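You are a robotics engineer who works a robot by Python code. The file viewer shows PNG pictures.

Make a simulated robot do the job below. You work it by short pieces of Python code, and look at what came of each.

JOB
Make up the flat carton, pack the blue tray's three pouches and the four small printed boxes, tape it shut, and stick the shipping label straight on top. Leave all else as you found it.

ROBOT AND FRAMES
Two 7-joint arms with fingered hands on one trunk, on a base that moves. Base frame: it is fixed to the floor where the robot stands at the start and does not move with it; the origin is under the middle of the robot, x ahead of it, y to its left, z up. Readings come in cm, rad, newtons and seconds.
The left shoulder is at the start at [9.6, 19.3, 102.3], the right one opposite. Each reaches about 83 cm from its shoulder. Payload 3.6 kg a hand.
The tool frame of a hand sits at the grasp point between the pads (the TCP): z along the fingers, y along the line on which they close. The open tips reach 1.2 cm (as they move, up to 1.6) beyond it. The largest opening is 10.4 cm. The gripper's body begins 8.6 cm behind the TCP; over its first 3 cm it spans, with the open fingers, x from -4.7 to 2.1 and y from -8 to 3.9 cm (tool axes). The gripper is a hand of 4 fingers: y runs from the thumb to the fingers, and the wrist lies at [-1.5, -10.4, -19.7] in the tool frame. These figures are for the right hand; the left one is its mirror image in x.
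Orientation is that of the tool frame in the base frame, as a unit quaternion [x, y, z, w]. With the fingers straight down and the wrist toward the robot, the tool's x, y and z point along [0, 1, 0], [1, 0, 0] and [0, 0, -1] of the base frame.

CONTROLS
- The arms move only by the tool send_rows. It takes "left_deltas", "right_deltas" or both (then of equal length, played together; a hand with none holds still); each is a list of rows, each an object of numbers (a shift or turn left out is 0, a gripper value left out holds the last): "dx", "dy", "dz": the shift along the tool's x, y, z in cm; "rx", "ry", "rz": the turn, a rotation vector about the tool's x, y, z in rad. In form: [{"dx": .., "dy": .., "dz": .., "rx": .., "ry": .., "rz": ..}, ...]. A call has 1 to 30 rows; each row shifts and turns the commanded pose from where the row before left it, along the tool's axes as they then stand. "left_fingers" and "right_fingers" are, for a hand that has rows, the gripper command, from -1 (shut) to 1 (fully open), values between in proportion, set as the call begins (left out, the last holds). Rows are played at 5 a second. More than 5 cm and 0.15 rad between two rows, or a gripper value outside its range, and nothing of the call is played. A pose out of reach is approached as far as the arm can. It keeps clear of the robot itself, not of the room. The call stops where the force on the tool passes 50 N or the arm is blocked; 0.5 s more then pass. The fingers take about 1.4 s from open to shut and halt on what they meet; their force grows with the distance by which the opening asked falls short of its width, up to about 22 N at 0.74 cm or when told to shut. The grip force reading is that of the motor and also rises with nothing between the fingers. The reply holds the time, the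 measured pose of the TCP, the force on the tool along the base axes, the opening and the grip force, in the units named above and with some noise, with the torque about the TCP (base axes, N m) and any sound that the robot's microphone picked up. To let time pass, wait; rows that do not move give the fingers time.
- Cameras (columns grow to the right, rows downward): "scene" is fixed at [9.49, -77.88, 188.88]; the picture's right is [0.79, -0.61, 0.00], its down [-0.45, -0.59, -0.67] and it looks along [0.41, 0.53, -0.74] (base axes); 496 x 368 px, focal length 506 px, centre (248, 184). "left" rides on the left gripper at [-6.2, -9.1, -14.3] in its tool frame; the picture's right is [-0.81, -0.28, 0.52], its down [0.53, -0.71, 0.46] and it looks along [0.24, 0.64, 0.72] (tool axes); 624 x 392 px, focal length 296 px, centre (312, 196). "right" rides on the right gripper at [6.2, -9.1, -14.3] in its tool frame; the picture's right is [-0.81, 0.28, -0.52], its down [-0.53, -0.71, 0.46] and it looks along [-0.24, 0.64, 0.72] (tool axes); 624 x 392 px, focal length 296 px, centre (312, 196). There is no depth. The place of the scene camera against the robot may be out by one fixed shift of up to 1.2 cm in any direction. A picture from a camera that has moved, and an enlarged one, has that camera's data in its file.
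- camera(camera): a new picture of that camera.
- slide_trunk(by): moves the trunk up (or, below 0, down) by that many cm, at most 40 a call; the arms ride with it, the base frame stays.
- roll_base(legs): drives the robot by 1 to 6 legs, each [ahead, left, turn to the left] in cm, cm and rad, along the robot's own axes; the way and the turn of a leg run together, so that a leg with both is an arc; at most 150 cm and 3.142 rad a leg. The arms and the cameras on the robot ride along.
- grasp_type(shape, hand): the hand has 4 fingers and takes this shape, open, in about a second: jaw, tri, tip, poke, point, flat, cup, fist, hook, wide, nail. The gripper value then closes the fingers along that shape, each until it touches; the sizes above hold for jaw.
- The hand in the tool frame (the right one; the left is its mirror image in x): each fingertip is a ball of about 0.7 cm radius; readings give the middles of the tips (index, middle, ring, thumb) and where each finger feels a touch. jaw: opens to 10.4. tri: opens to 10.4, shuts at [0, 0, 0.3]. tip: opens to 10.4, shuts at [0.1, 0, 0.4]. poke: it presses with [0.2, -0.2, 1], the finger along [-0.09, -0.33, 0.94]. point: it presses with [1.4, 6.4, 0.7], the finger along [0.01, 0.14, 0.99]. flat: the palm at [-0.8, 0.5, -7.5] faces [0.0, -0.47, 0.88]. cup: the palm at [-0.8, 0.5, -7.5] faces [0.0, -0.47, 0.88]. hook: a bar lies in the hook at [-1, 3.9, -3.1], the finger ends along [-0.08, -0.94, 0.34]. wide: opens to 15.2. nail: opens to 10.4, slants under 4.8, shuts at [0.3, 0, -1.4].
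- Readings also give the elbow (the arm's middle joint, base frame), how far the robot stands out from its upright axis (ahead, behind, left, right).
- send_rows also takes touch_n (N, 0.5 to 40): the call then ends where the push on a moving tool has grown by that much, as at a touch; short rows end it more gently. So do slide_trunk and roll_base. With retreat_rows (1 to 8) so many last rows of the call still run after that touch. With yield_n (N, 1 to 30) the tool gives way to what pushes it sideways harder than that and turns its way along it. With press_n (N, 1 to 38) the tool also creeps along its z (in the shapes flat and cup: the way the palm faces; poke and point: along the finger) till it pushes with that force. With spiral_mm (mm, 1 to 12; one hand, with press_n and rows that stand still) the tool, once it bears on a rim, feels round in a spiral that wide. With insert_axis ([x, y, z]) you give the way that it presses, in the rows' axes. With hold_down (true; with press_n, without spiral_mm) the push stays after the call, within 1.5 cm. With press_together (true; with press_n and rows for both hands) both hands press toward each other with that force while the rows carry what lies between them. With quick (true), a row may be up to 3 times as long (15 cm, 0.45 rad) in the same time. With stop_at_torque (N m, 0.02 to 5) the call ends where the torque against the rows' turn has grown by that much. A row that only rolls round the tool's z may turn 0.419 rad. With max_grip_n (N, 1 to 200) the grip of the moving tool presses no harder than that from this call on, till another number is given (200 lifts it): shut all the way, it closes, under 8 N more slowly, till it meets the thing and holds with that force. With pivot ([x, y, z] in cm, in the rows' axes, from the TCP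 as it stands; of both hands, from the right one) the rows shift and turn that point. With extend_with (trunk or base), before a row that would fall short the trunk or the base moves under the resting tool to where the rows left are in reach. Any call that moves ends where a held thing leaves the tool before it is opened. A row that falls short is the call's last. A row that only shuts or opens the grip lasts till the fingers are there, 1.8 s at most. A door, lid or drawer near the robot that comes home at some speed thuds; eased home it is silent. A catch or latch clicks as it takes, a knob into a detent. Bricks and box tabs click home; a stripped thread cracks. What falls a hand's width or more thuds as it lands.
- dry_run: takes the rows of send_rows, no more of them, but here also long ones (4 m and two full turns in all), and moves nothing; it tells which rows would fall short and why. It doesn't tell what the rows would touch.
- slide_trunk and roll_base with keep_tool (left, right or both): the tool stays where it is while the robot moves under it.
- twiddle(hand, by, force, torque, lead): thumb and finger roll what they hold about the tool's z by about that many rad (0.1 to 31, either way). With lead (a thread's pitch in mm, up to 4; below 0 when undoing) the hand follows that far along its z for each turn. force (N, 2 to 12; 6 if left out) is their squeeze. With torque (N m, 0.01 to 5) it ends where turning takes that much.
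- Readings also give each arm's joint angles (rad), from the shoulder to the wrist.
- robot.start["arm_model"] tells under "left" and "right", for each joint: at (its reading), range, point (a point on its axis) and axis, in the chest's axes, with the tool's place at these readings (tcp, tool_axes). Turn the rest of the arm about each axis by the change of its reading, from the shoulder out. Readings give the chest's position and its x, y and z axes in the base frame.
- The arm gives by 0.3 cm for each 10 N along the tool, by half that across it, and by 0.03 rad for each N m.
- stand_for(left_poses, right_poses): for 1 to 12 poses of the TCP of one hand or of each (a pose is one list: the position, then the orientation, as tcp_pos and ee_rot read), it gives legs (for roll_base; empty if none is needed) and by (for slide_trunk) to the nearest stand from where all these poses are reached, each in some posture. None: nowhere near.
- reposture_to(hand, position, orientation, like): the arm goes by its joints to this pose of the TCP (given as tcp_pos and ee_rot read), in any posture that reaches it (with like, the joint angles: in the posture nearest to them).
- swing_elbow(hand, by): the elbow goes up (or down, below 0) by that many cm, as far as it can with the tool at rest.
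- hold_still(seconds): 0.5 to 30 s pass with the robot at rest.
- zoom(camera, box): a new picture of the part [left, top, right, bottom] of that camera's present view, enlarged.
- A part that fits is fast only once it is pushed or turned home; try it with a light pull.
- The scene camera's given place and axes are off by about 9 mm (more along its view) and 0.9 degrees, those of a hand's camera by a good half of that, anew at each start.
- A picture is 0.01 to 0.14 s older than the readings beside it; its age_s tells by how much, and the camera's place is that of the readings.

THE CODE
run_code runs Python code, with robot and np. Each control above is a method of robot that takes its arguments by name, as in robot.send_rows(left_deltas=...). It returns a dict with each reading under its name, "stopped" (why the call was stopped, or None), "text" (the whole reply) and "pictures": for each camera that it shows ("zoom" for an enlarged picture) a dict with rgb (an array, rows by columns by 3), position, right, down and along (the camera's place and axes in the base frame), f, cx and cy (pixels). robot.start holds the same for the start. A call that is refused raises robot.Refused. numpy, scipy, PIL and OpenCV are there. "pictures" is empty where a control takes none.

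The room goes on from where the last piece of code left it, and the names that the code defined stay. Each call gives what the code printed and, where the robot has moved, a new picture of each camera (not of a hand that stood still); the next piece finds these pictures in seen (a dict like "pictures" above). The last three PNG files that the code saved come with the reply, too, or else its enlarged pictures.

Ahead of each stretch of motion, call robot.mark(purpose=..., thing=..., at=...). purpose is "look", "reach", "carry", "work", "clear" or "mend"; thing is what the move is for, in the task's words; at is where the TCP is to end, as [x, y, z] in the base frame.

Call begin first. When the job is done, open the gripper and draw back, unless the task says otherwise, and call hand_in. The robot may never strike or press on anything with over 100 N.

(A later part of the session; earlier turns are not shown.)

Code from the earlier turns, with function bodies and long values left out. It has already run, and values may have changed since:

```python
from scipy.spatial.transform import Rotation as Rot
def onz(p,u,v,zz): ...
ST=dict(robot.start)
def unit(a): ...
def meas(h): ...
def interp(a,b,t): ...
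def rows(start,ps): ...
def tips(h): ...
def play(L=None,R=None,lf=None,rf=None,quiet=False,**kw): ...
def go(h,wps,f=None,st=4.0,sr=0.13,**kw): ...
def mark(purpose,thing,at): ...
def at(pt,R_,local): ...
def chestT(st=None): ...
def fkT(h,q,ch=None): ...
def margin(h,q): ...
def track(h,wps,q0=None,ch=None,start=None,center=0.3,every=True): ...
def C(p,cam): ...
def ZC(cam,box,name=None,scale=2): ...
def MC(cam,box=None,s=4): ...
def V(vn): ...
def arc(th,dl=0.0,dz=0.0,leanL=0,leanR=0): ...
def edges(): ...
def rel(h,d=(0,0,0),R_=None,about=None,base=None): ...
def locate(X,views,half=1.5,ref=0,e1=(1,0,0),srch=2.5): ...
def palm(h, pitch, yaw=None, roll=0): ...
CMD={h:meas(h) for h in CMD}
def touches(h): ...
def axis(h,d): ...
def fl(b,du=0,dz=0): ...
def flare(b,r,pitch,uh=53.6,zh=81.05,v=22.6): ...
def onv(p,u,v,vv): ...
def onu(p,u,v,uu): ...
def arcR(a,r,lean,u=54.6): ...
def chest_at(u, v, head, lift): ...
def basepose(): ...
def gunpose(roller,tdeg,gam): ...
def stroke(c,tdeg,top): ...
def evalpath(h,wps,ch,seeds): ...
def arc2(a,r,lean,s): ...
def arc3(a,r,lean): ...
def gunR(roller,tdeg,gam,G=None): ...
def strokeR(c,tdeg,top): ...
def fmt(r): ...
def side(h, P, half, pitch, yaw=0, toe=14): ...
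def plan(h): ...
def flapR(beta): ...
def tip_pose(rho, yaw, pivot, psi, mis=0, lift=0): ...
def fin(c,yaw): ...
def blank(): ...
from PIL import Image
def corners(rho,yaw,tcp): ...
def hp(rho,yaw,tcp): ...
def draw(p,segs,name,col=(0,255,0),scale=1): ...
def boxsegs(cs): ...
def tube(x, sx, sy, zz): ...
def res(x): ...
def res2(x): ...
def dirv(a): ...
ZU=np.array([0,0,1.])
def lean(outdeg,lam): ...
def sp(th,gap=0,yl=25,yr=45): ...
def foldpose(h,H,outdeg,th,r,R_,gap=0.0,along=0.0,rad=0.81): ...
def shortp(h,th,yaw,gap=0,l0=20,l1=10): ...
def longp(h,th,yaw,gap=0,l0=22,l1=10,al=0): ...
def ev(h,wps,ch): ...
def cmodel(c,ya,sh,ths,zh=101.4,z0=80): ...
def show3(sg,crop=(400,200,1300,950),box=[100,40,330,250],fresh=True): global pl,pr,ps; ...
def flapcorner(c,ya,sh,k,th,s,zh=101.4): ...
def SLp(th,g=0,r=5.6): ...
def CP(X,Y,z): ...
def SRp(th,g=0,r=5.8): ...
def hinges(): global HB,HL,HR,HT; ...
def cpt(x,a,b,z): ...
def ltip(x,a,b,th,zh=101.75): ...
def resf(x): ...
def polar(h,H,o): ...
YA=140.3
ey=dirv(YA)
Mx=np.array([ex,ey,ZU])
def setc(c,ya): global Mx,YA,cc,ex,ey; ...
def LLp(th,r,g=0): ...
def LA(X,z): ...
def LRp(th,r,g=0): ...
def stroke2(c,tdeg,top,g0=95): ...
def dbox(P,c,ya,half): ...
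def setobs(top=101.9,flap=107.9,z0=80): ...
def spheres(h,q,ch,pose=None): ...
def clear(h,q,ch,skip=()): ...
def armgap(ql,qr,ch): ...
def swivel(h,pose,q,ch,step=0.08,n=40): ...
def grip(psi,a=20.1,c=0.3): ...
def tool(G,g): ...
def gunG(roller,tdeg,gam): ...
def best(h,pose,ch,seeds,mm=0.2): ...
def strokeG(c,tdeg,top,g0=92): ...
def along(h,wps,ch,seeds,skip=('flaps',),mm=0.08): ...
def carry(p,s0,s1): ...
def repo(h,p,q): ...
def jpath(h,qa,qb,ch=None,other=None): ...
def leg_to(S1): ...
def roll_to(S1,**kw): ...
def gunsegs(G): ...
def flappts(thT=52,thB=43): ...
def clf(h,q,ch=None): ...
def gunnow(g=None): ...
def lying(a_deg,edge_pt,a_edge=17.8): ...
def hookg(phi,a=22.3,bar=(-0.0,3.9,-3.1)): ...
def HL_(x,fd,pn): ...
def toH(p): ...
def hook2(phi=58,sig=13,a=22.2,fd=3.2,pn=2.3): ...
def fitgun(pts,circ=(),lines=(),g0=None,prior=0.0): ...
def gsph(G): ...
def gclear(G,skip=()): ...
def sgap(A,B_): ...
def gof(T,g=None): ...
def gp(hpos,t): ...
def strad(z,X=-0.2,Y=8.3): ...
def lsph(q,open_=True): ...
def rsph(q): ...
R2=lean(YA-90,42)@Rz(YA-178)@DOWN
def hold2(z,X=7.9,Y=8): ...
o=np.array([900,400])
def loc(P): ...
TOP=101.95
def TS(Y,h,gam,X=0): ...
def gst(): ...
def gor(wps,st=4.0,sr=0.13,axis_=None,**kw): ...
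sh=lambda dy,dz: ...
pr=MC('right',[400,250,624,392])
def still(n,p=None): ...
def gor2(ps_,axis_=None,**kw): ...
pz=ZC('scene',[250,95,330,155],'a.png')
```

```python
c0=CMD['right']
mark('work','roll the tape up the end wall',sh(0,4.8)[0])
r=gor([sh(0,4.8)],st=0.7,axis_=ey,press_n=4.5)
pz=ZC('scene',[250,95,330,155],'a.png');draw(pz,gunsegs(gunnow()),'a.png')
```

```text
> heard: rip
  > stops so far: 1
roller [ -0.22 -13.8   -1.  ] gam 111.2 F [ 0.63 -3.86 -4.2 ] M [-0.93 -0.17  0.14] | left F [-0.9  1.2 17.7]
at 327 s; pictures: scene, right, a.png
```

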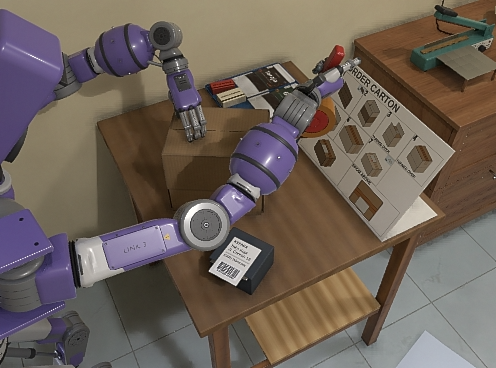

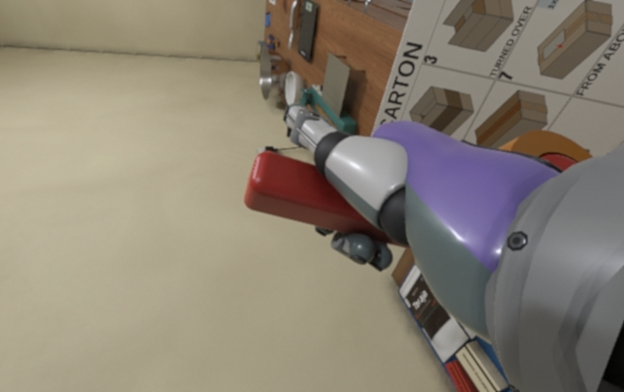

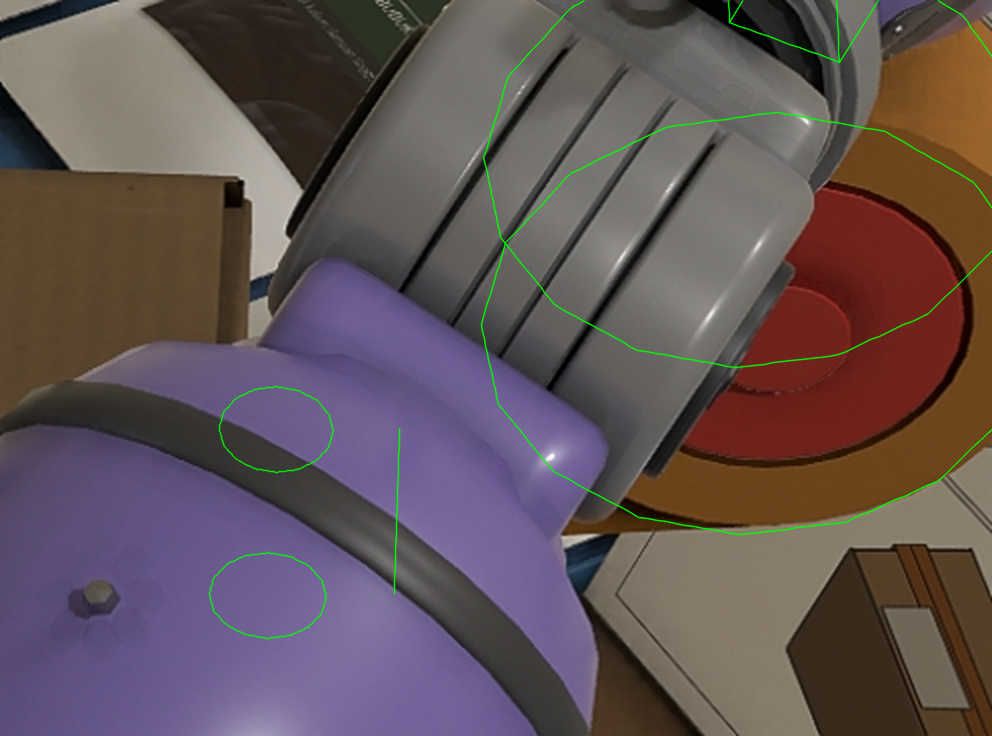

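```python
g_=gof(CMD['right']);print('cmd roller',loc(g_[0])-[0,0,TOP])
mark('work','roll the tape over the edge onto the seam',TS(-11.3,1.1,106)[0])
r=gor2([TS(-13.1,-0.4,113),TS(-13.05,0.1,112.5),TS(-12.9,0.55,112),TS(-12.6,0.85,111),TS(-12.2,1.0,109.5),TS(-11.75,1.05,108),TS(-11.3,1.05,106)]+still(2,TS(-11.3,1.05,106)))
pz=ZC('scene',[240,95,320,155],'a.png');draw(pz,gunsegs(gunnow()),'a.png')
```

```text
cmd roller [ -0.18 -13.1   -0.66]
  > right_mean force: [-0.32, -0.06, -4.12]
  > heard: rip
roller [  0.14 -10.98   1.21] gam 106.2 F [ 0.21 -0.08 -4.4 ] M [-0.02 -0.17 -0.01] | left F [-0.3  0.5 16.3]
at 329 s; pictures: scene, right, a.png
```

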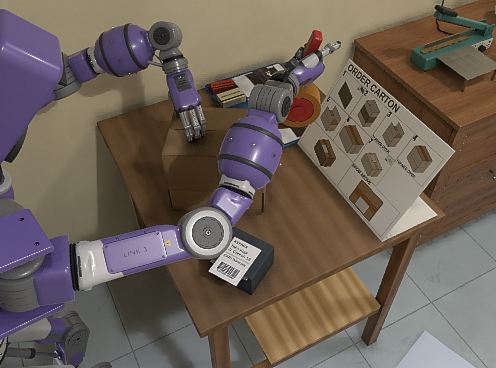

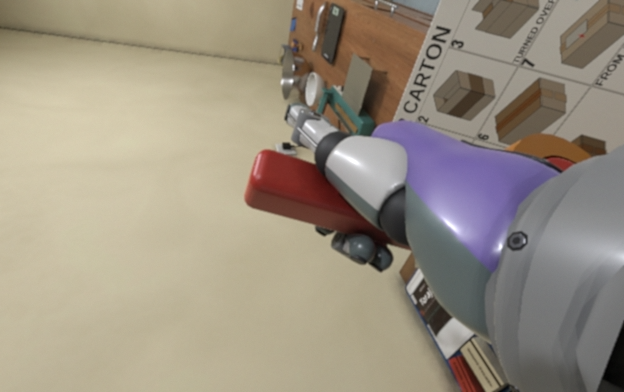

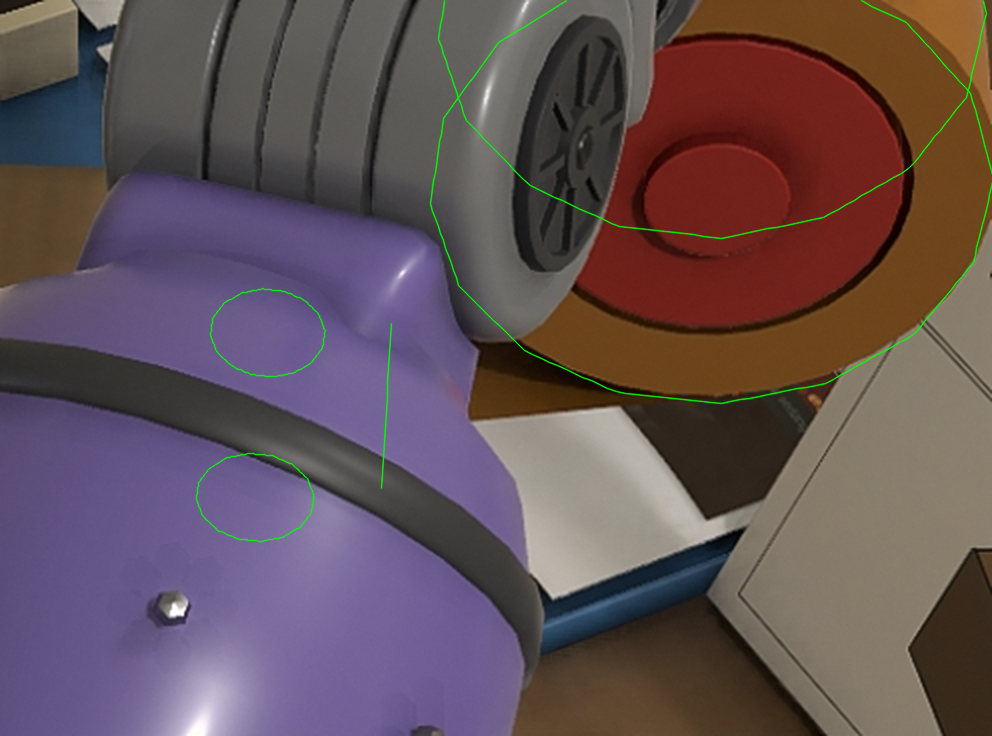

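```python
mark('work','roll the tape along the seam',TS(-6,1.0,88)[0])
c0=CMD['right']
r=gor2([sh(0,-0.2),sh(0,-0.3)]+still(3,sh(0,-0.3)),axis_=-ZU,press_n=5.5)
print('cmd roller',loc(gof(CMD['right'])[0])-[0,0,TOP])
```

```text
> right_mean force: [0.56, -0.07, 0.75]
roller [ -0.   -10.73   0.42] gam 106.8 F [-0.13 -1.05  0.7 ] M [ 0.33  0.03 -0.01] | left F [ 0.6 -1.5 18. ]
cmd roller [  0.19 -11.07   0.26]
at 330 s; pictures: scene, right
```

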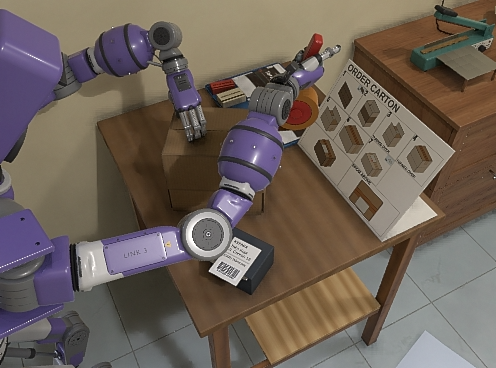

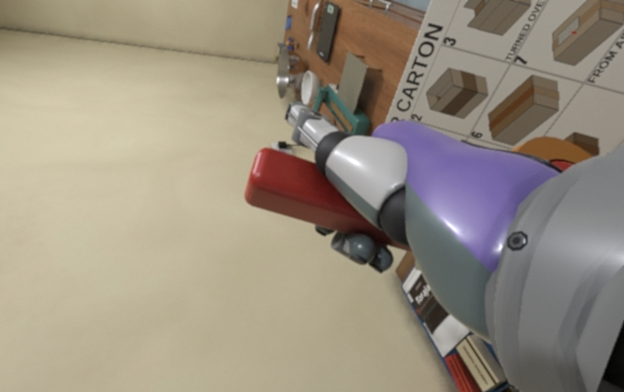

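```python
def strokepts(Y0,Y1,g0,g1,h,X0=0,X1=0,step=0.9):
    n=int(np.ceil(abs(Y1-Y0)/step));return [TS(Y0+(Y1-Y0)*t,h,g0+(g1-g0)*t,X0+(X1-X0)*t) for t in np.arange(1,n+1)/n]
r=gor2(strokepts(-11.07,-3.5,106,86,0.26,0.19,0.1),axis_=-ZU,press_n=6)
print('cmd roller',loc(gof(CMD['right'])[0])-[0,0,TOP])
pz=ZC('scene',[200,85,310,167],'a.png');draw(pz,gunsegs(gunnow()),'a.png')
```

```text
> heard: rip, rip
roller [-0.41 -3.69  0.58] gam 85.4 F [ 0.64 -2.37 17.6 ] M [-0.1   0.71  0.14] | left F [ 2.  -0.6 18.1]
cmd roller [-0.22 -3.41  0.54]
at 332 s; pictures: scene, right, a.png
```

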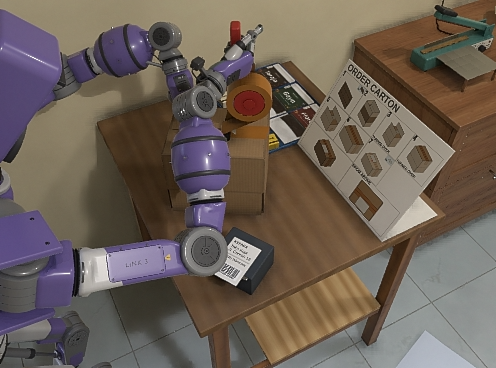

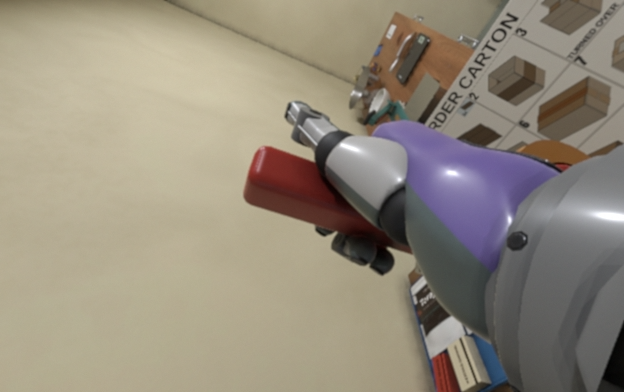

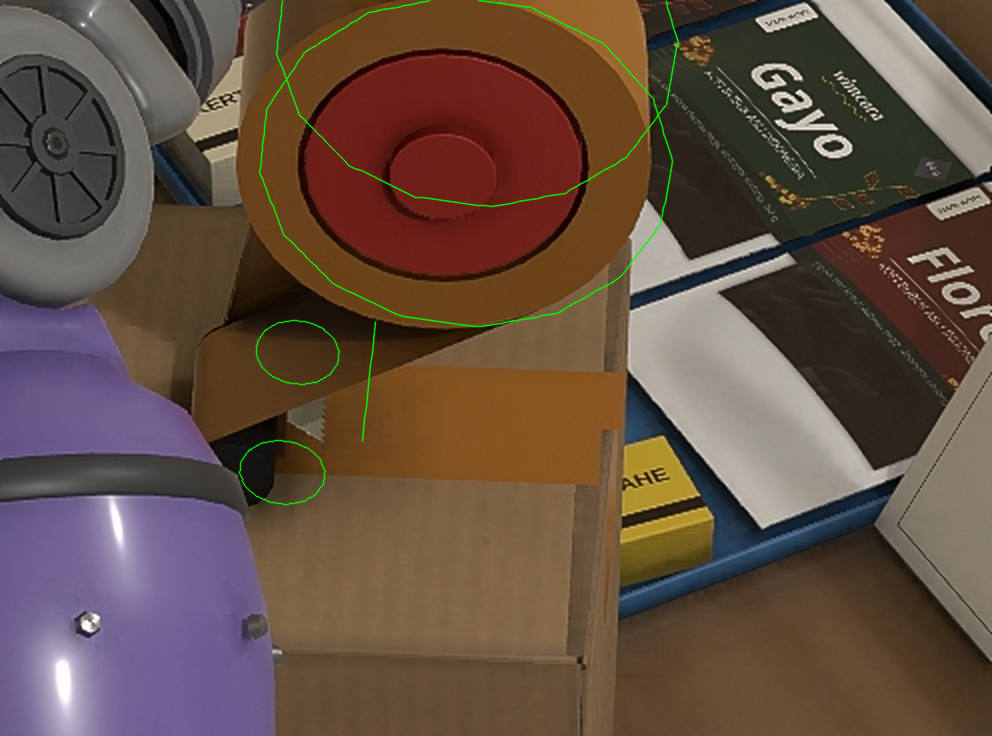

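```python
pz=ZC('scene',[200,80,290,147],'a.png');pr=MC('right',[200,90,624,300]);Image.fromarray(pr['rgb']).crop((900,400,2496,1200)).save('b.png')
pl=C(robot.camera(camera='left')['pictures']['left'],'left');Image.fromarray(pl['rgb']).resize((1248,784)).save('c.png')
```

```text
at 332 s; pictures: a.png, b.png, c.png
```

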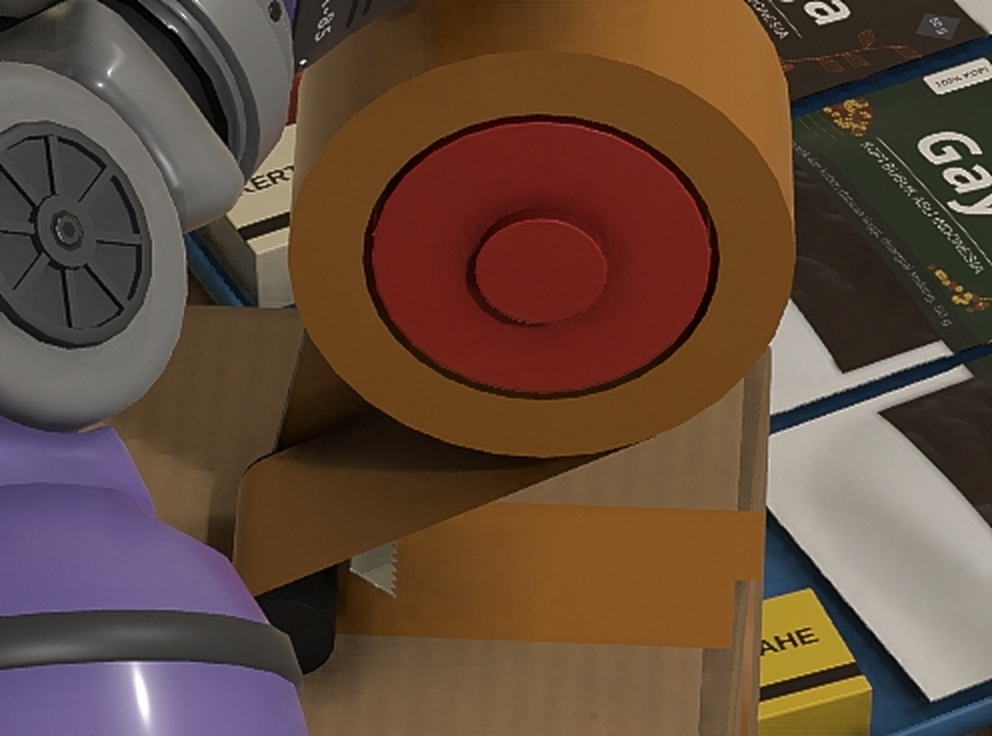

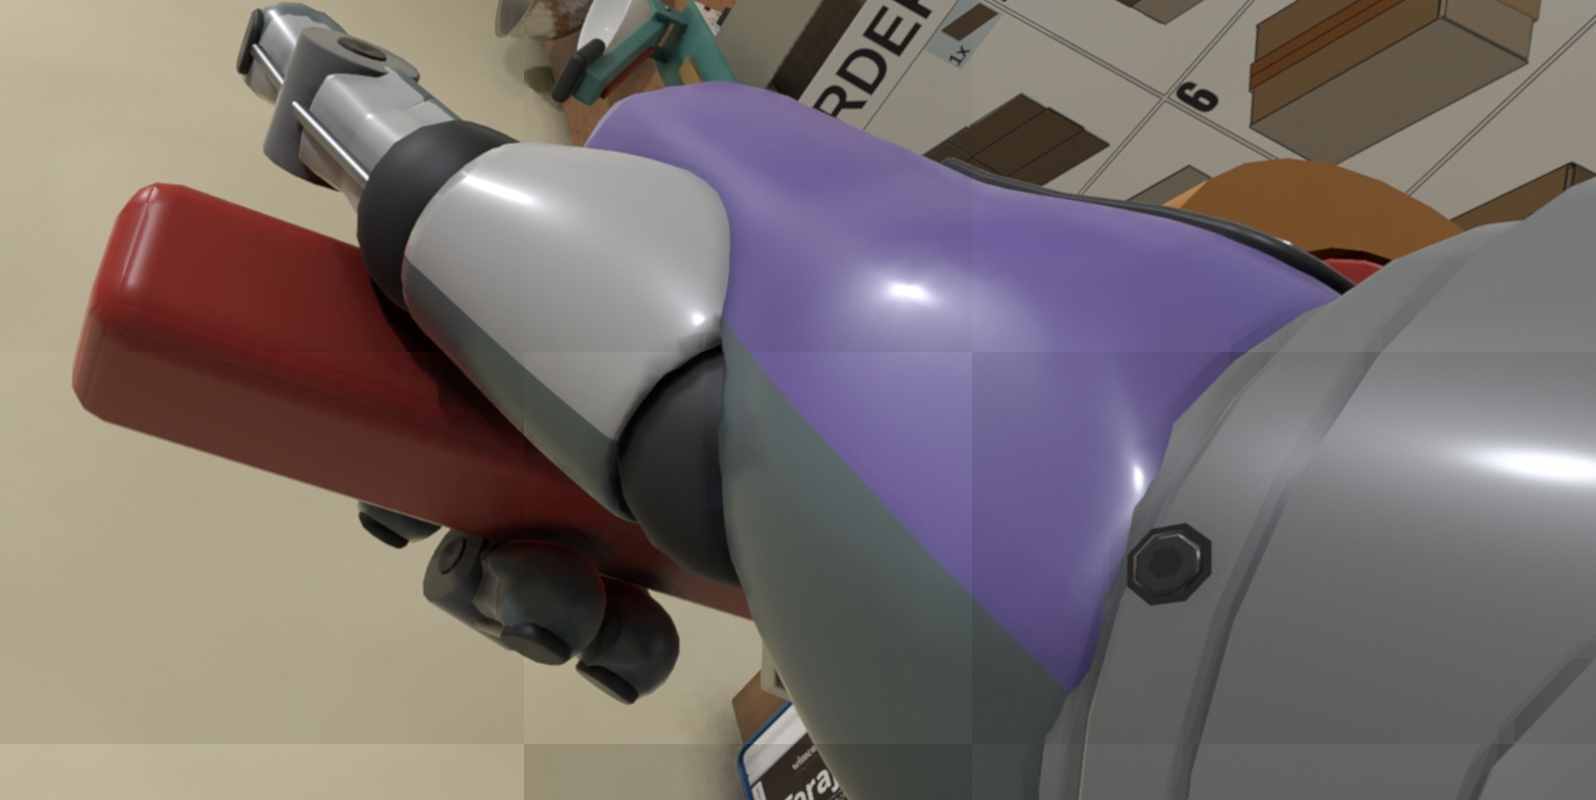

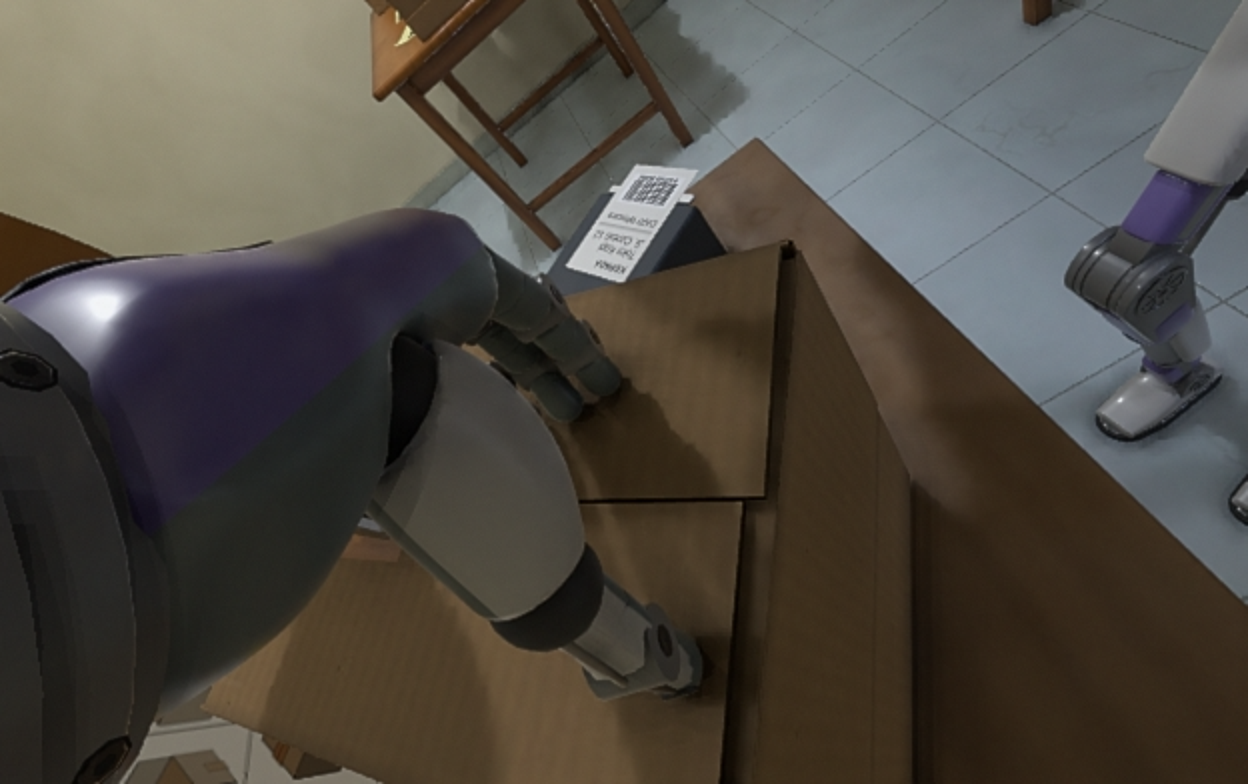

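```python
pts=[(pz,(541,256),(10.5,5.95,-2.55)),(pz,(396,597),(1.1,2.35,-2.5)),(pr,np.array((129,265))+o,(29.4,3.6,-1.65))]
circ=[(pz,[(289,255),(795,255),(541,52),(541,457),(720,110),(365,395),(700,413)],(10.5,5.95,-2.55,5.4)),
      (pz,[(364,256),(719,256),(541,115),(541,399)],(10.5,5.95,-2.55,3.7)),
      (pz,[(333,640),(285,598),(305,672)],(0,0,-2.55,1.2)),
      (pr,[np.array(x)+o for x in[(1205,182),(1285,159),(1385,183),(1450,222)]],(10.5,5.95,-2.55,5.4))]
g2=fitgun(pts,circ,prior=0.5)
print(g2[0],Rot.from_matrix(g2[1]).as_euler('xyz',degrees=True));G=gunnow(g2);print(loc(G[0])-[0,0,TOP],Mx@G[1])
draw(pz,gunsegs(G),'a.png')
for uv in [(520,504),(720,511),(400,637),(720,647)]:print(loc(onz(pz,*uv,TOP)))
print(Mx@R2)
ql=np.array(ST['left_joint angles']);qr=np.array(ST['right_joint angles'])
WL=[rel('left',(0,0,3.5),base=meas('left')),hold2(106.5),hold2(102.6)]
a=meas('left');q=ql
for w in WL:
    q=track('left',[w],q0=q,start=a,every=False);a=w;print(q.round(2),'m %.2f'%margin('left',q),clear('left',q,chestT()),'gap',sgap(lsph(q),rsph(qr)),fkT('left',q)[2][3])
```

```text
shift [ 0.15 -0.11  0.16] rot [ 2.6 -1.4  2.9] res [-0.02  0.02 -0.07 -0.01  0.05 -0.16  0.06  0.04  0.17  0.04  0.06  0.04  0.03  0.05  0.1   0.06  0.09  0.26  0.05  0.08  0.23  0.11  0.03  0.11
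  0.08 -0.06  0.08]
[24.66  2.01  4.38] [13.91 10.42 12.85]
[-0.99 -2.46  0.86] [[ 0.03  0.05  1.  ]
 [ 0.03 -1.    0.05]
 [ 1.    0.03 -0.04]]
[  2.39  -7.36 101.95]
[  2.44 -12.05 101.95]
[ -2.36  -4.93 101.95]
[ -2.23 -12.26 101.95]
[[ 0.74  0.02 -0.67]
 [ 0.03 -1.    0.  ]
 [-0.67 -0.02 -0.74]]
[ 2.01  0.5  -1.13  1.15  1.94 -1.62 -1.05] m 0.39 (11.2, 'carton', 12) gap 6.3 [ 29.76  38.91 116.47]
[ 1.88  0.57 -0.88  0.95  1.91 -1.53 -0.07] m 0.48 (10.6, 'carton', 12) gap 7.2 [ 28.04  40.98 113.4 ]
[ 1.79  0.57 -0.86  0.97  1.89 -1.49 -0.11] m 0.51 (6.9, 'carton', 12) gap 6.1 [ 27.56  41.07 111.16]
at 332 s; pictures: a.png
```

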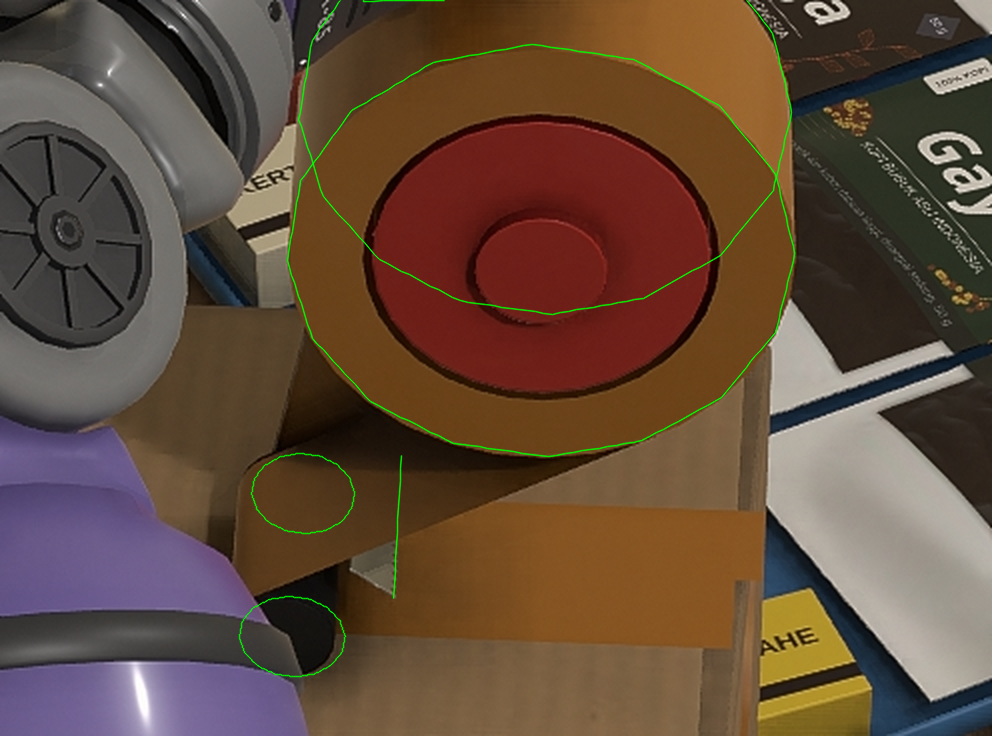

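```python
g_act=g2
rg=np.array([2.75,5.02,0.0]);th_=np.array([0.28,-4.91,0.31])
def hold3(z,X=7.2,Y=3,lam=35,yaw=0):
    d=unit(rg-th_);zt=unit(np.array([0,0,1.])-d*d[2]);A=np.column_stack([np.cross(d,zt),d,zt])
    dw=-dirv(YA+yaw);zw=-np.cos(np.radians(lam))*ZU-np.sin(np.radians(lam))*dirv(YA+yaw-90);Bw=np.column_stack([np.cross(dw,zw),dw,zw])
    return at(CP(X,Y,z),Bw@A.T,(rg+th_)/2)
W=[TS(0,0.8,82),TS(4,0.8,74),TS(8,0.8,65),TS(12.8,0.8,52),TS(14.2,-0.5,48),TS(14.2,-6.5,42),TS(14.2,-6.5,55)]
q=qr.copy();a=CMD['right'];QR=[q.copy()]
for w in W: q=track('right',[w],q0=q,start=a,every=False);a=w;QR.append(q.copy())
print([round(margin('right',q),2) for q in QR])
for X,Y,lam in[(7.2,3,35),(7.2,3,45),(7.2,0,35),(7.5,5,40)]:
    q=track('left',[rel('left',(0,0,3.5),base=meas('left')),hold3(106,X,Y,lam),hold3(102.6,X,Y,lam)],q0=ql,start=meas('left'),every=False)
    print(X,Y,lam,q.round(2),'m %.2f'%margin('left',q),clear('left',q,chestT()),[sgap(lsph(q),rsph(x)) for x in QR],fkT('left',q)[2][3])
```

```text
[0.5, 0.42, 0.35, 0.31, 0.25, 0.23, 0.28, 0.25]
7.2 3 35 [ 2.03  0.17 -0.75  0.14  1.71 -1.64 -0.77] m 0.11 (6.5, 'carton', 12) [2.1, 1.2, 3.1, 3.3, -1.0, -3.8, -6.2, -3.6] [ 33.73  30.26 117.78]
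7.2 3 45 [ 2.    0.18 -0.64  0.09  1.71 -1.72 -0.73] m 0.06 (5.6, 'carton', 12) [1.5, -0.1, 1.4, 2.3, 0.4, -2.6, -6.2, -2.9] [ 33.61  30.69 117.23]
7.2 0 35 [ 1.91  0.25 -0.77  0.49  1.74 -1.58 -0.58] m 0.43 (5.9, 'carton', 12) [0.2, 0.3, 2.6, 1.6, 1.0, -1.0, -5.6, -2.9] [ 32.85  32.64 114.2 ]
7.5 5 40 [ 1.99  0.23 -0.71  0.19  1.74 -1.7  -0.73] m 0.16 (6.5, 'carton', 12) [3.1, 1.5, 2.6, 4.1, 1.3, -1.5, -6.7, -1.8] [ 33.18  32.02 116.57]
at 332 s; pictures: none, as the robot has not moved
```

```python
RSs=[rsph(x) for x in QR]
def evalL(w,open_):
    q=track('left',[rel('left',(0,0,3.5),base=meas('left')),w],q0=ql,start=meas('left'),every=False)
    if np.linalg.norm(fkT('left',q)[0]-w[0])>0.1: return None
    out=[]
    for q_ in [q]+list(swivel('left',w,q,chestT(),step=0.15,n=12)):
        L=lsph(q_,open_);out.append((min(sgap(L,x) for x in RSs),round(margin('left',q_),2),clear('left',q_,chestT())[:2],fkT('left',q_)[2][3].round(0),q_))
    return out[0],max([o_ for o_ in out if o_[1]>0.15 and o_[2][0]>3] or out,key=lambda o_:o_[0])
for X,Y in[(7.9,8),(7.9,10.5),(7.9,4),(7.9,0)]:
    e=evalL(hold2(102.6,X,Y),False);print('h2',X,Y,e and (e[0][:4],e[1][:4]))
for X,Y,lam,yaw in[(7.2,6,40,0),(7.2,6,55,0),(7.2,3,55,0),(6.5,6,45,-15)]:
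    e=evalL(hold3(102.6,X,Y,lam,yaw),True);print('h3',X,Y,lam,yaw,e and (e[0][:4],e[1][:4]))
print([loc(w[0]) for w in W[-4:]])
```

```text
h2 7.9 8 ((1.3, 0.52, (6.9, 'carton'), array([ 28.,  41., 111.])), (2.0, 0.62, (6.9, 'carton'), array([ 27.,  43., 115.])))
h2 7.9 10.5 ((2.1, 0.53, (6.9, 'carton'), array([ 26.,  43., 111.])), (2.1, 0.53, (6.9, 'carton'), array([ 26.,  43., 111.])))
h2 7.9 4 ((-1.4, 0.49, (6.9, 'carton'), array([ 31.,  37., 113.])), (0.0, 0.24, (6.9, 'carton'), array([ 30.,  38., 119.])))
h2 7.9 0 None
h3 7.2 6 40 0 ((-2.2, 0.36, (6.3, 'carton'), array([ 32.,  35., 113.])), (-2.2, 0.36, (6.3, 'carton'), array([ 32.,  35., 113.])))
h3 7.2 6 55 0 None
h3 7.2 3 55 0 None
h3 6.5 6 45 -15 None
[array([  4.38,  26.39, 123.42]), array([  4.38,  29.2 , 121.12]), array([  4.38,  31.18, 113.44]), array([  4.38,  26.69, 116.8 ])]
at 332 s; pictures: none, as the robot has not moved
```

```python
mark('reach','hold the carton beside the seam',hold2(102.6,7.8,9)[0])
CMD['left']=meas('left')
r=go('left',[rel('left',(0,0,3.3))],st=2,quiet=True);CMD['left']=(meas('left')[0],CMD['left'][1])
r=go('left',[hold2(107,7.8,9),hold2(103.4,7.8,9)],f=-1,st=2.5)
print([loc(t) for t in tips('left')]);gst()
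```

```text
t 336.5 stopped: None
  left p [ 55.97  24.91 105.18] err [-0.06 -0.06 -0.15] 0.6deg F [-0.67  0.39 -0.3 ] M [-0.01  0.03  0.02] gap 0.15 grip 0.1 
      q [ 1.87  0.66 -1.06  1.03  2.05 -1.42 -0.1 ] elbow [ 26.66  42.76 113.19]
  > right_touch: [[0.69, 0.4, -3.24], [-0.88, -0.04, -3.3], [-2.55, 0.07, -3.67], [3.2, 0.69, -6.31]]
  > left joints allow a turn about the tool's z of: [0.524, -1.92]
  > stops so far: 1
[array([  5.01,   8.86, 105.27]), array([  6.3 ,   9.21, 104.13]), array([  7.8 ,   9.15, 103.29]), array([  5.51,  10.71, 104.99])]
roller [-1.01 -2.43  0.89] gam 88.4 F [ 0.96 -1.83 18.8 ] M [-0.03  0.67  0.1 ] | left F [-0.   0.8 -0.3]
at 336 s; pictures: scene, left
```

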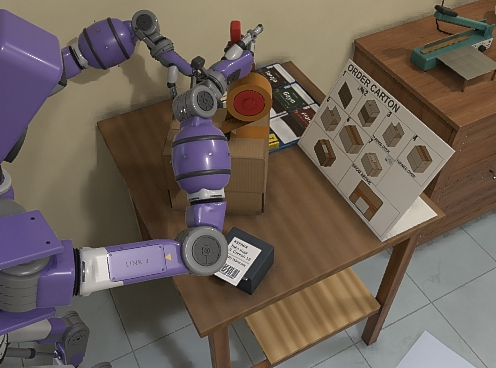

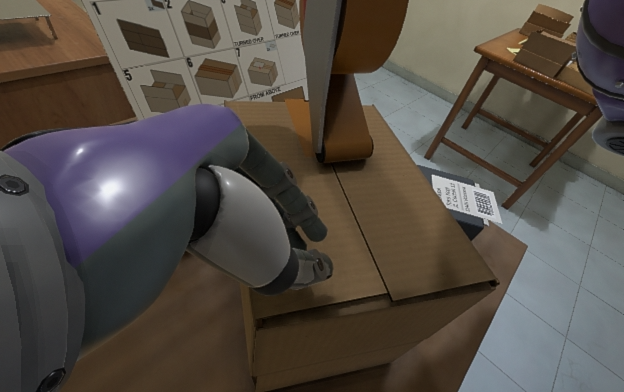

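```python
mark('work','hold the carton down',hold2(102.6,7.8,9)[0])
ax=[float(x) for x in CMD['left'][1].T@(-ZU)]
w=hold2(102.6,7.8,9)
r=play(L=[hold2(103,7.8,9),w,w,w,w],press_n=22,hold_down=True,insert_axis=ax)
print([loc(t) for t in tips('left')]);gst()
pl=MC('left');draw(pl,gunsegs(gunnow())+[(CP(0,-12.8,TOP),CP(0,12.8,TOP))],'b.png');Image.open('b.png').crop((800,0,2100,1400)).save('b.png')
```

```text
t 337.7 stopped: None
  left p [ 56.32  24.67 104.19] err [ 0.3  -0.3  -0.34] 0.9deg F [ 5.38 -3.65 21.  ] M [ 0.29 -0.28 -0.15] gap 0.01 grip 15.1 
      q [ 1.84  0.65 -1.04  1.04  2.04 -1.39 -0.14] elbow [ 26.51  43.02 112.24]
  > left_mean force: [5.12, -3.99, 19.8]
  > left_still pressing with: 22
  > left_touch: [-, -, [3.04, -0.35, 0.49], -]
  > right_mean force: [2.26, -0.12, 18.51]
  > right_touch: [[0.71, 0.33, -3.2], [-0.93, -0.12, -3.3], [-2.44, 0.08, -3.7], [3.15, 0.71, -6.36]]
  > left joints allow a turn about the tool's z of: [0.524, -2.094]
  > stops so far: 1
[array([  5.06,   8.74, 104.26]), array([  6.41,   8.99, 103.17]), array([  7.86,   9.25, 102.57]), array([  5.65,   9.52, 103.98])]
roller [-0.95 -2.4   0.93] gam 88.3 F [ 0.82 -3.02 19.8 ] M [-0.07  0.61  0.05] | left F [-0.2 -6.5 21. ]
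at 338 s; pictures: scene, left, b.png
```

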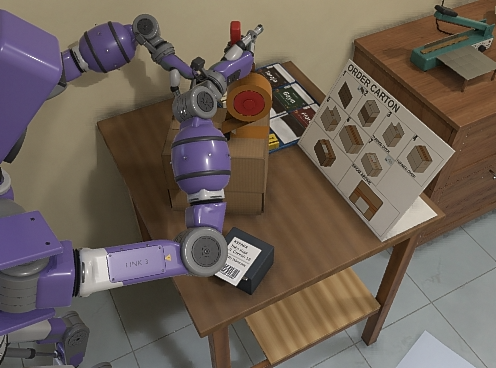

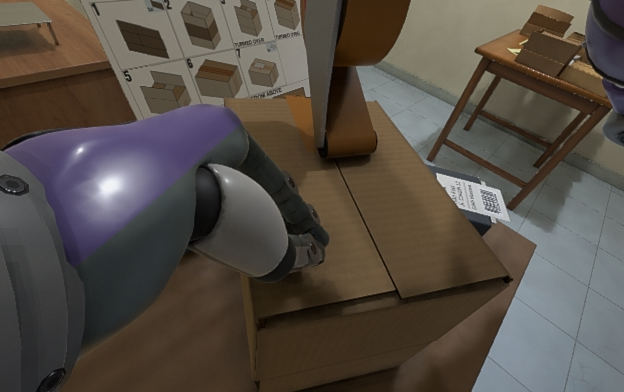

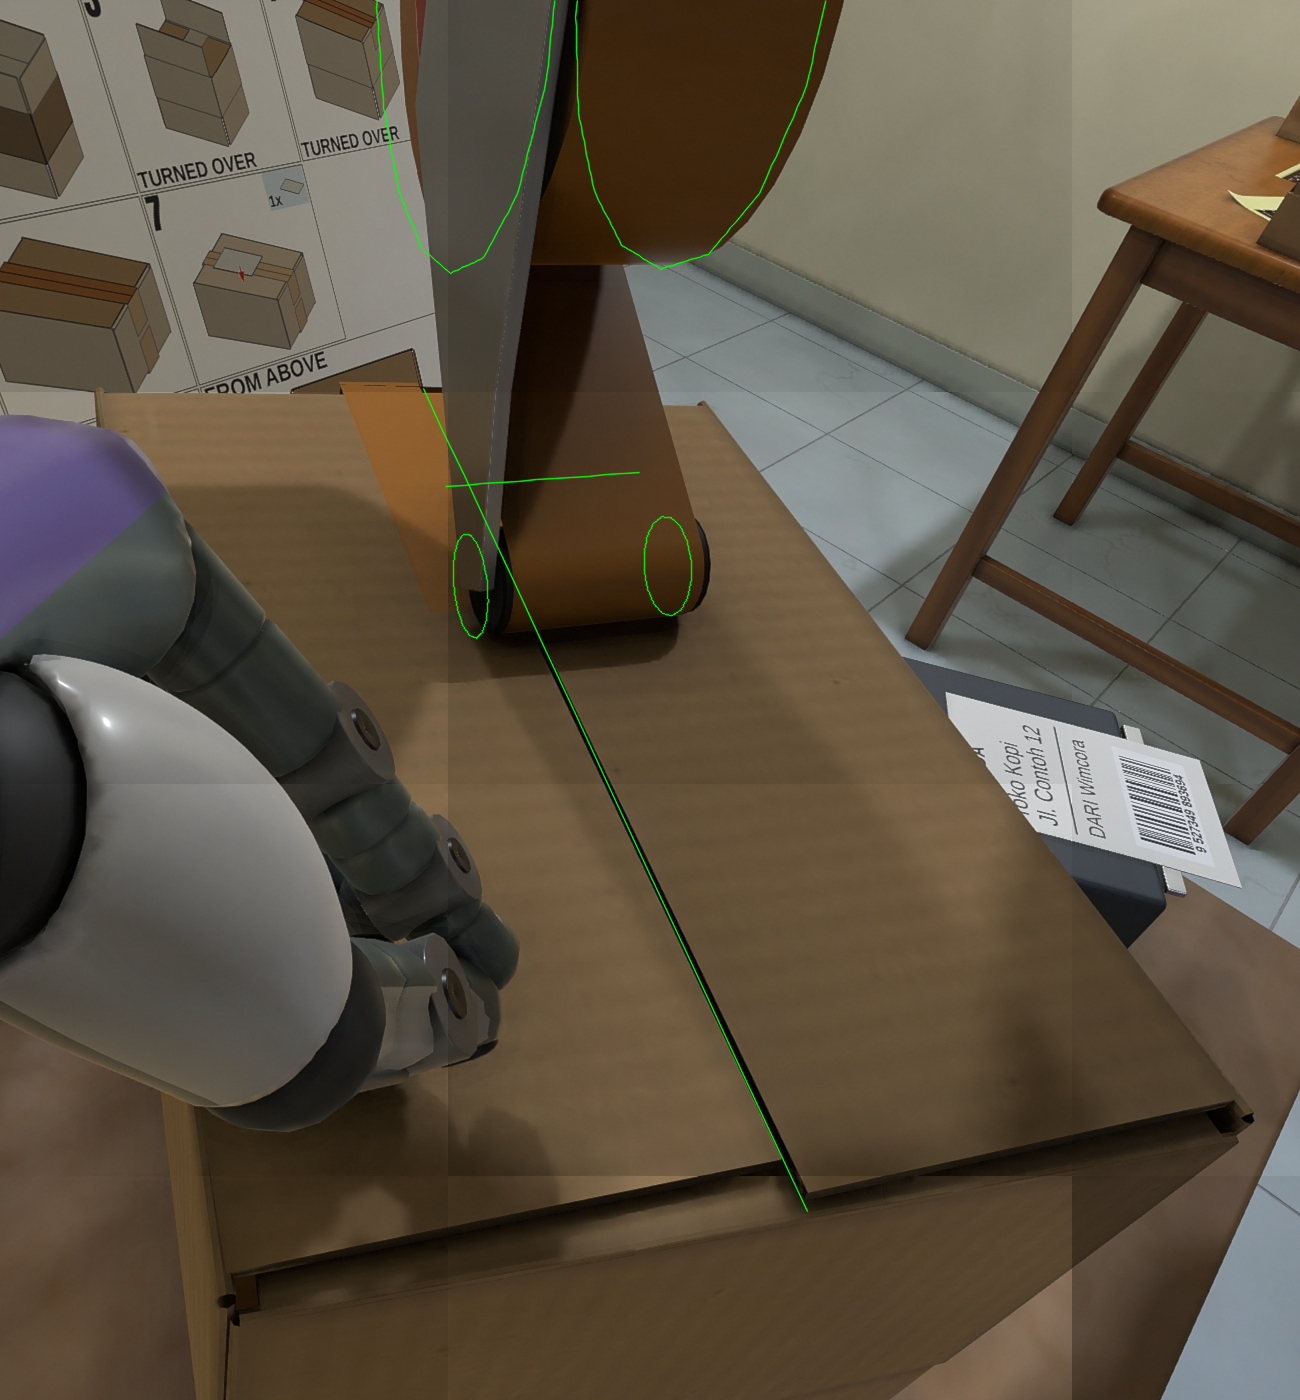

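```python
oL=np.array([800,0])
circ3=circ+[(pl,[np.array(x)+oL for x in[(709,565),(696,521),(692,611)]],(0,0,-2.55,1.2)),(pl,[np.array(x)+oL for x in[(511,585),(494,632)]],(0,0,2.55,1.2)),(pl,[np.array(x)+oL for x in[(843,5),(803,130),(735,232)]],(10.5,5.95,-2.45,5.4))]*2
g3=fitgun(pts,circ3,prior=0.5)
print(g3[0],Rot.from_matrix(g3[1]).as_euler('xyz',degrees=True));G=gunnow(g3);print(loc(G[0])-[0,0,TOP],Mx@G[1])
g_act=g3
print('cmd',loc(gof(CMD['right'])[0])-[0,0,TOP],Mx@gof(CMD['right'])[1])
for uv in [(342,385),(435,610),(540,650),(800,1180),(700,1265),(1000,1195)]:print(loc(onz(pl,*(np.array(uv)+oL),TOP-0.1)))
blank()
```

```text
shift [ 0.09 -0.04 -0.22] rot [ 1.5 -0.3 -0. ] res [-0.05  0.   -0.11  0.08 -0.1  -0.26  0.11  0.04  0.22  0.02  0.12  0.12  0.07  0.01  0.12  0.09  0.09  0.21  0.08  0.2   0.14  0.04  0.04  0.12
  0.01  0.03  0.06  0.05  0.09  0.07  0.05  0.05  0.01  0.03  0.06  0.05  0.09  0.07  0.05  0.05  0.04 -0.02 -0.11]
[24.6   2.18  4.62] [12.48 11.09 12.59]
[-1.39 -2.39  1.03] [[ 0.04  0.08  1.  ]
 [ 0.03 -1.    0.08]
 [ 1.    0.03 -0.04]]
cmd [-1.24 -2.16  0.93] [[ 0.03  0.07  1.  ]
 [ 0.02 -1.    0.07]
 [ 1.    0.02 -0.03]]
[  2.38 -13.12 101.85]
[  2.21  -2.61 101.85]
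[  0.06  -0.98 101.85]
[ -0.19  12.27 101.85]
[  2.04  13.22 101.85]
[ -3.53  13.16 101.85]
at 338 s; pictures: x.png
```

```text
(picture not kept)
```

```python
mark('work','roll the tape along the seam',TS(4,1.2,75)[0])
c0=CMD['right']
P=[sh(0,0.3),interp(sh(0,0.3),TS(-1.6,1.25,87,-0.6),0.5),TS(-1.6,1.25,87,-0.6)]+strokepts(-1.6,1,87,82,1.25,-0.6,0.1,0.65)+strokepts(1,4,82,75,1.25,0.1,0.1,0.6)
r=gor2(P+still(2,P[-1]),axis_=-ZU,press_n=8)
print('cmd roller',loc(gof(CMD['right'])[0])-[0,0,TOP])
pl=MC('left',[200,0,560,330]);draw(pl,gunsegs(gunnow())+[(CP(0,-12.8,TOP),CP(0,12.8,TOP))],'b.png');Image.open('b.png').crop((800,0,2100,1400)).save('b.png')
```

```text
> right_mean force: [0.52, -0.7, 7.06]
  > heard: rip, rip
roller [0.05 3.26 1.1 ] gam 73.9 F [-0.41 -0.9   7.1 ] M [-0.49  0.52  0.01] | left F [ 1.8 -6.1 19.6]
cmd roller [0.26 3.75 0.97]
at 341 s; pictures: scene, right, b.png
```

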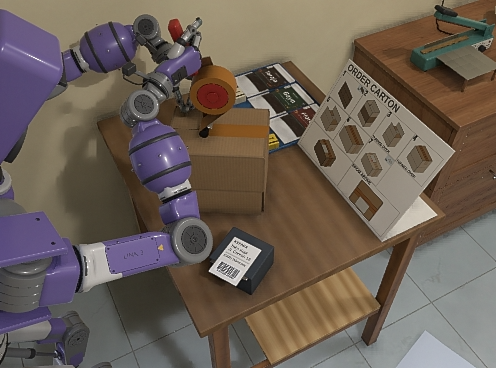

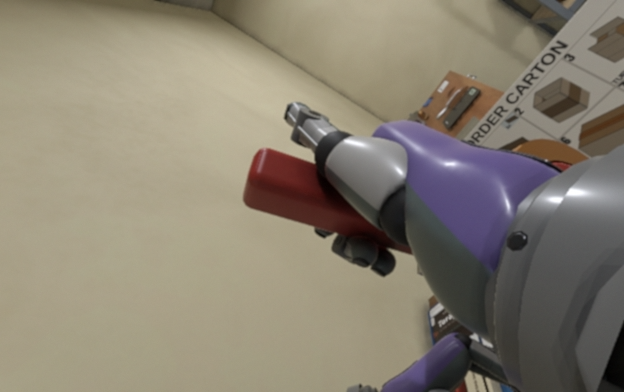

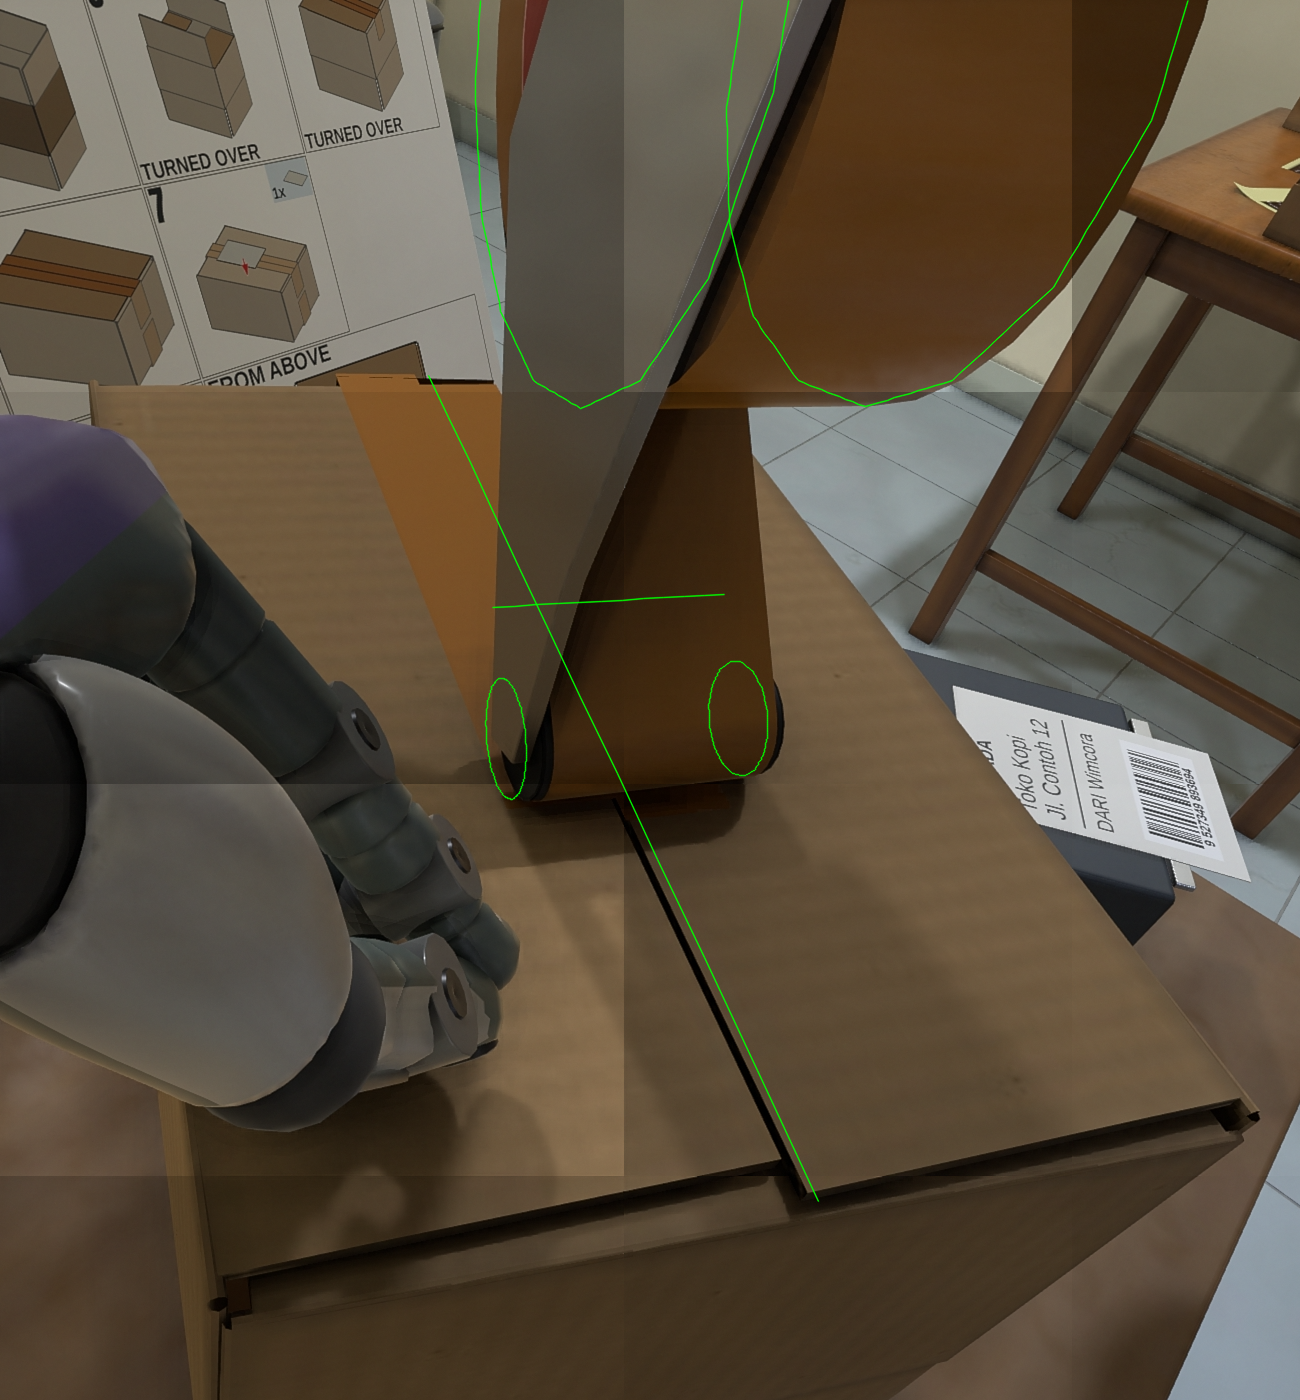

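```python
mark('work','roll the tape along the seam',TS(12.3,1.0,54)[0])
P=strokepts(3.75,6,75,70,1.0,0.26,0.65,0.75)+strokepts(6,12.4,70,54,1.0,0.65,0.65,0.7)
r=gor2(P+still(1,P[-1]),axis_=-ZU,press_n=6.5)
print('cmd roller',loc(gof(CMD['right'])[0])-[0,0,TOP]);print(np.array(ST['right_joint angles']),sgap(lsph(np.array(ST['left_joint angles']),False),rsph(np.array(ST['right_joint angles']))))
pl=MC('left',[200,0,624,392]);draw(pl,gunsegs(gunnow())+[(CP(0,-12.8,TOP),CP(0,12.8,TOP))],'b.png');Image.open('b.png').crop((900,100,2496,1568)).save('b.png')
```

```text
> heard: rip, rip
roller [ 0.39 12.07  0.98] gam 52.8 F [-0.41  0.31  4.4 ] M [-0.7   0.2  -0.03] | left F [ 0.9 -3.5 21.3]
cmd roller [ 0.64 12.52  0.65]
[ 1.52 -0.06 -1.16  1.98 -0.54 -1.17  2.3 ] 2.3
at 344 s; pictures: scene, right, b.png
```

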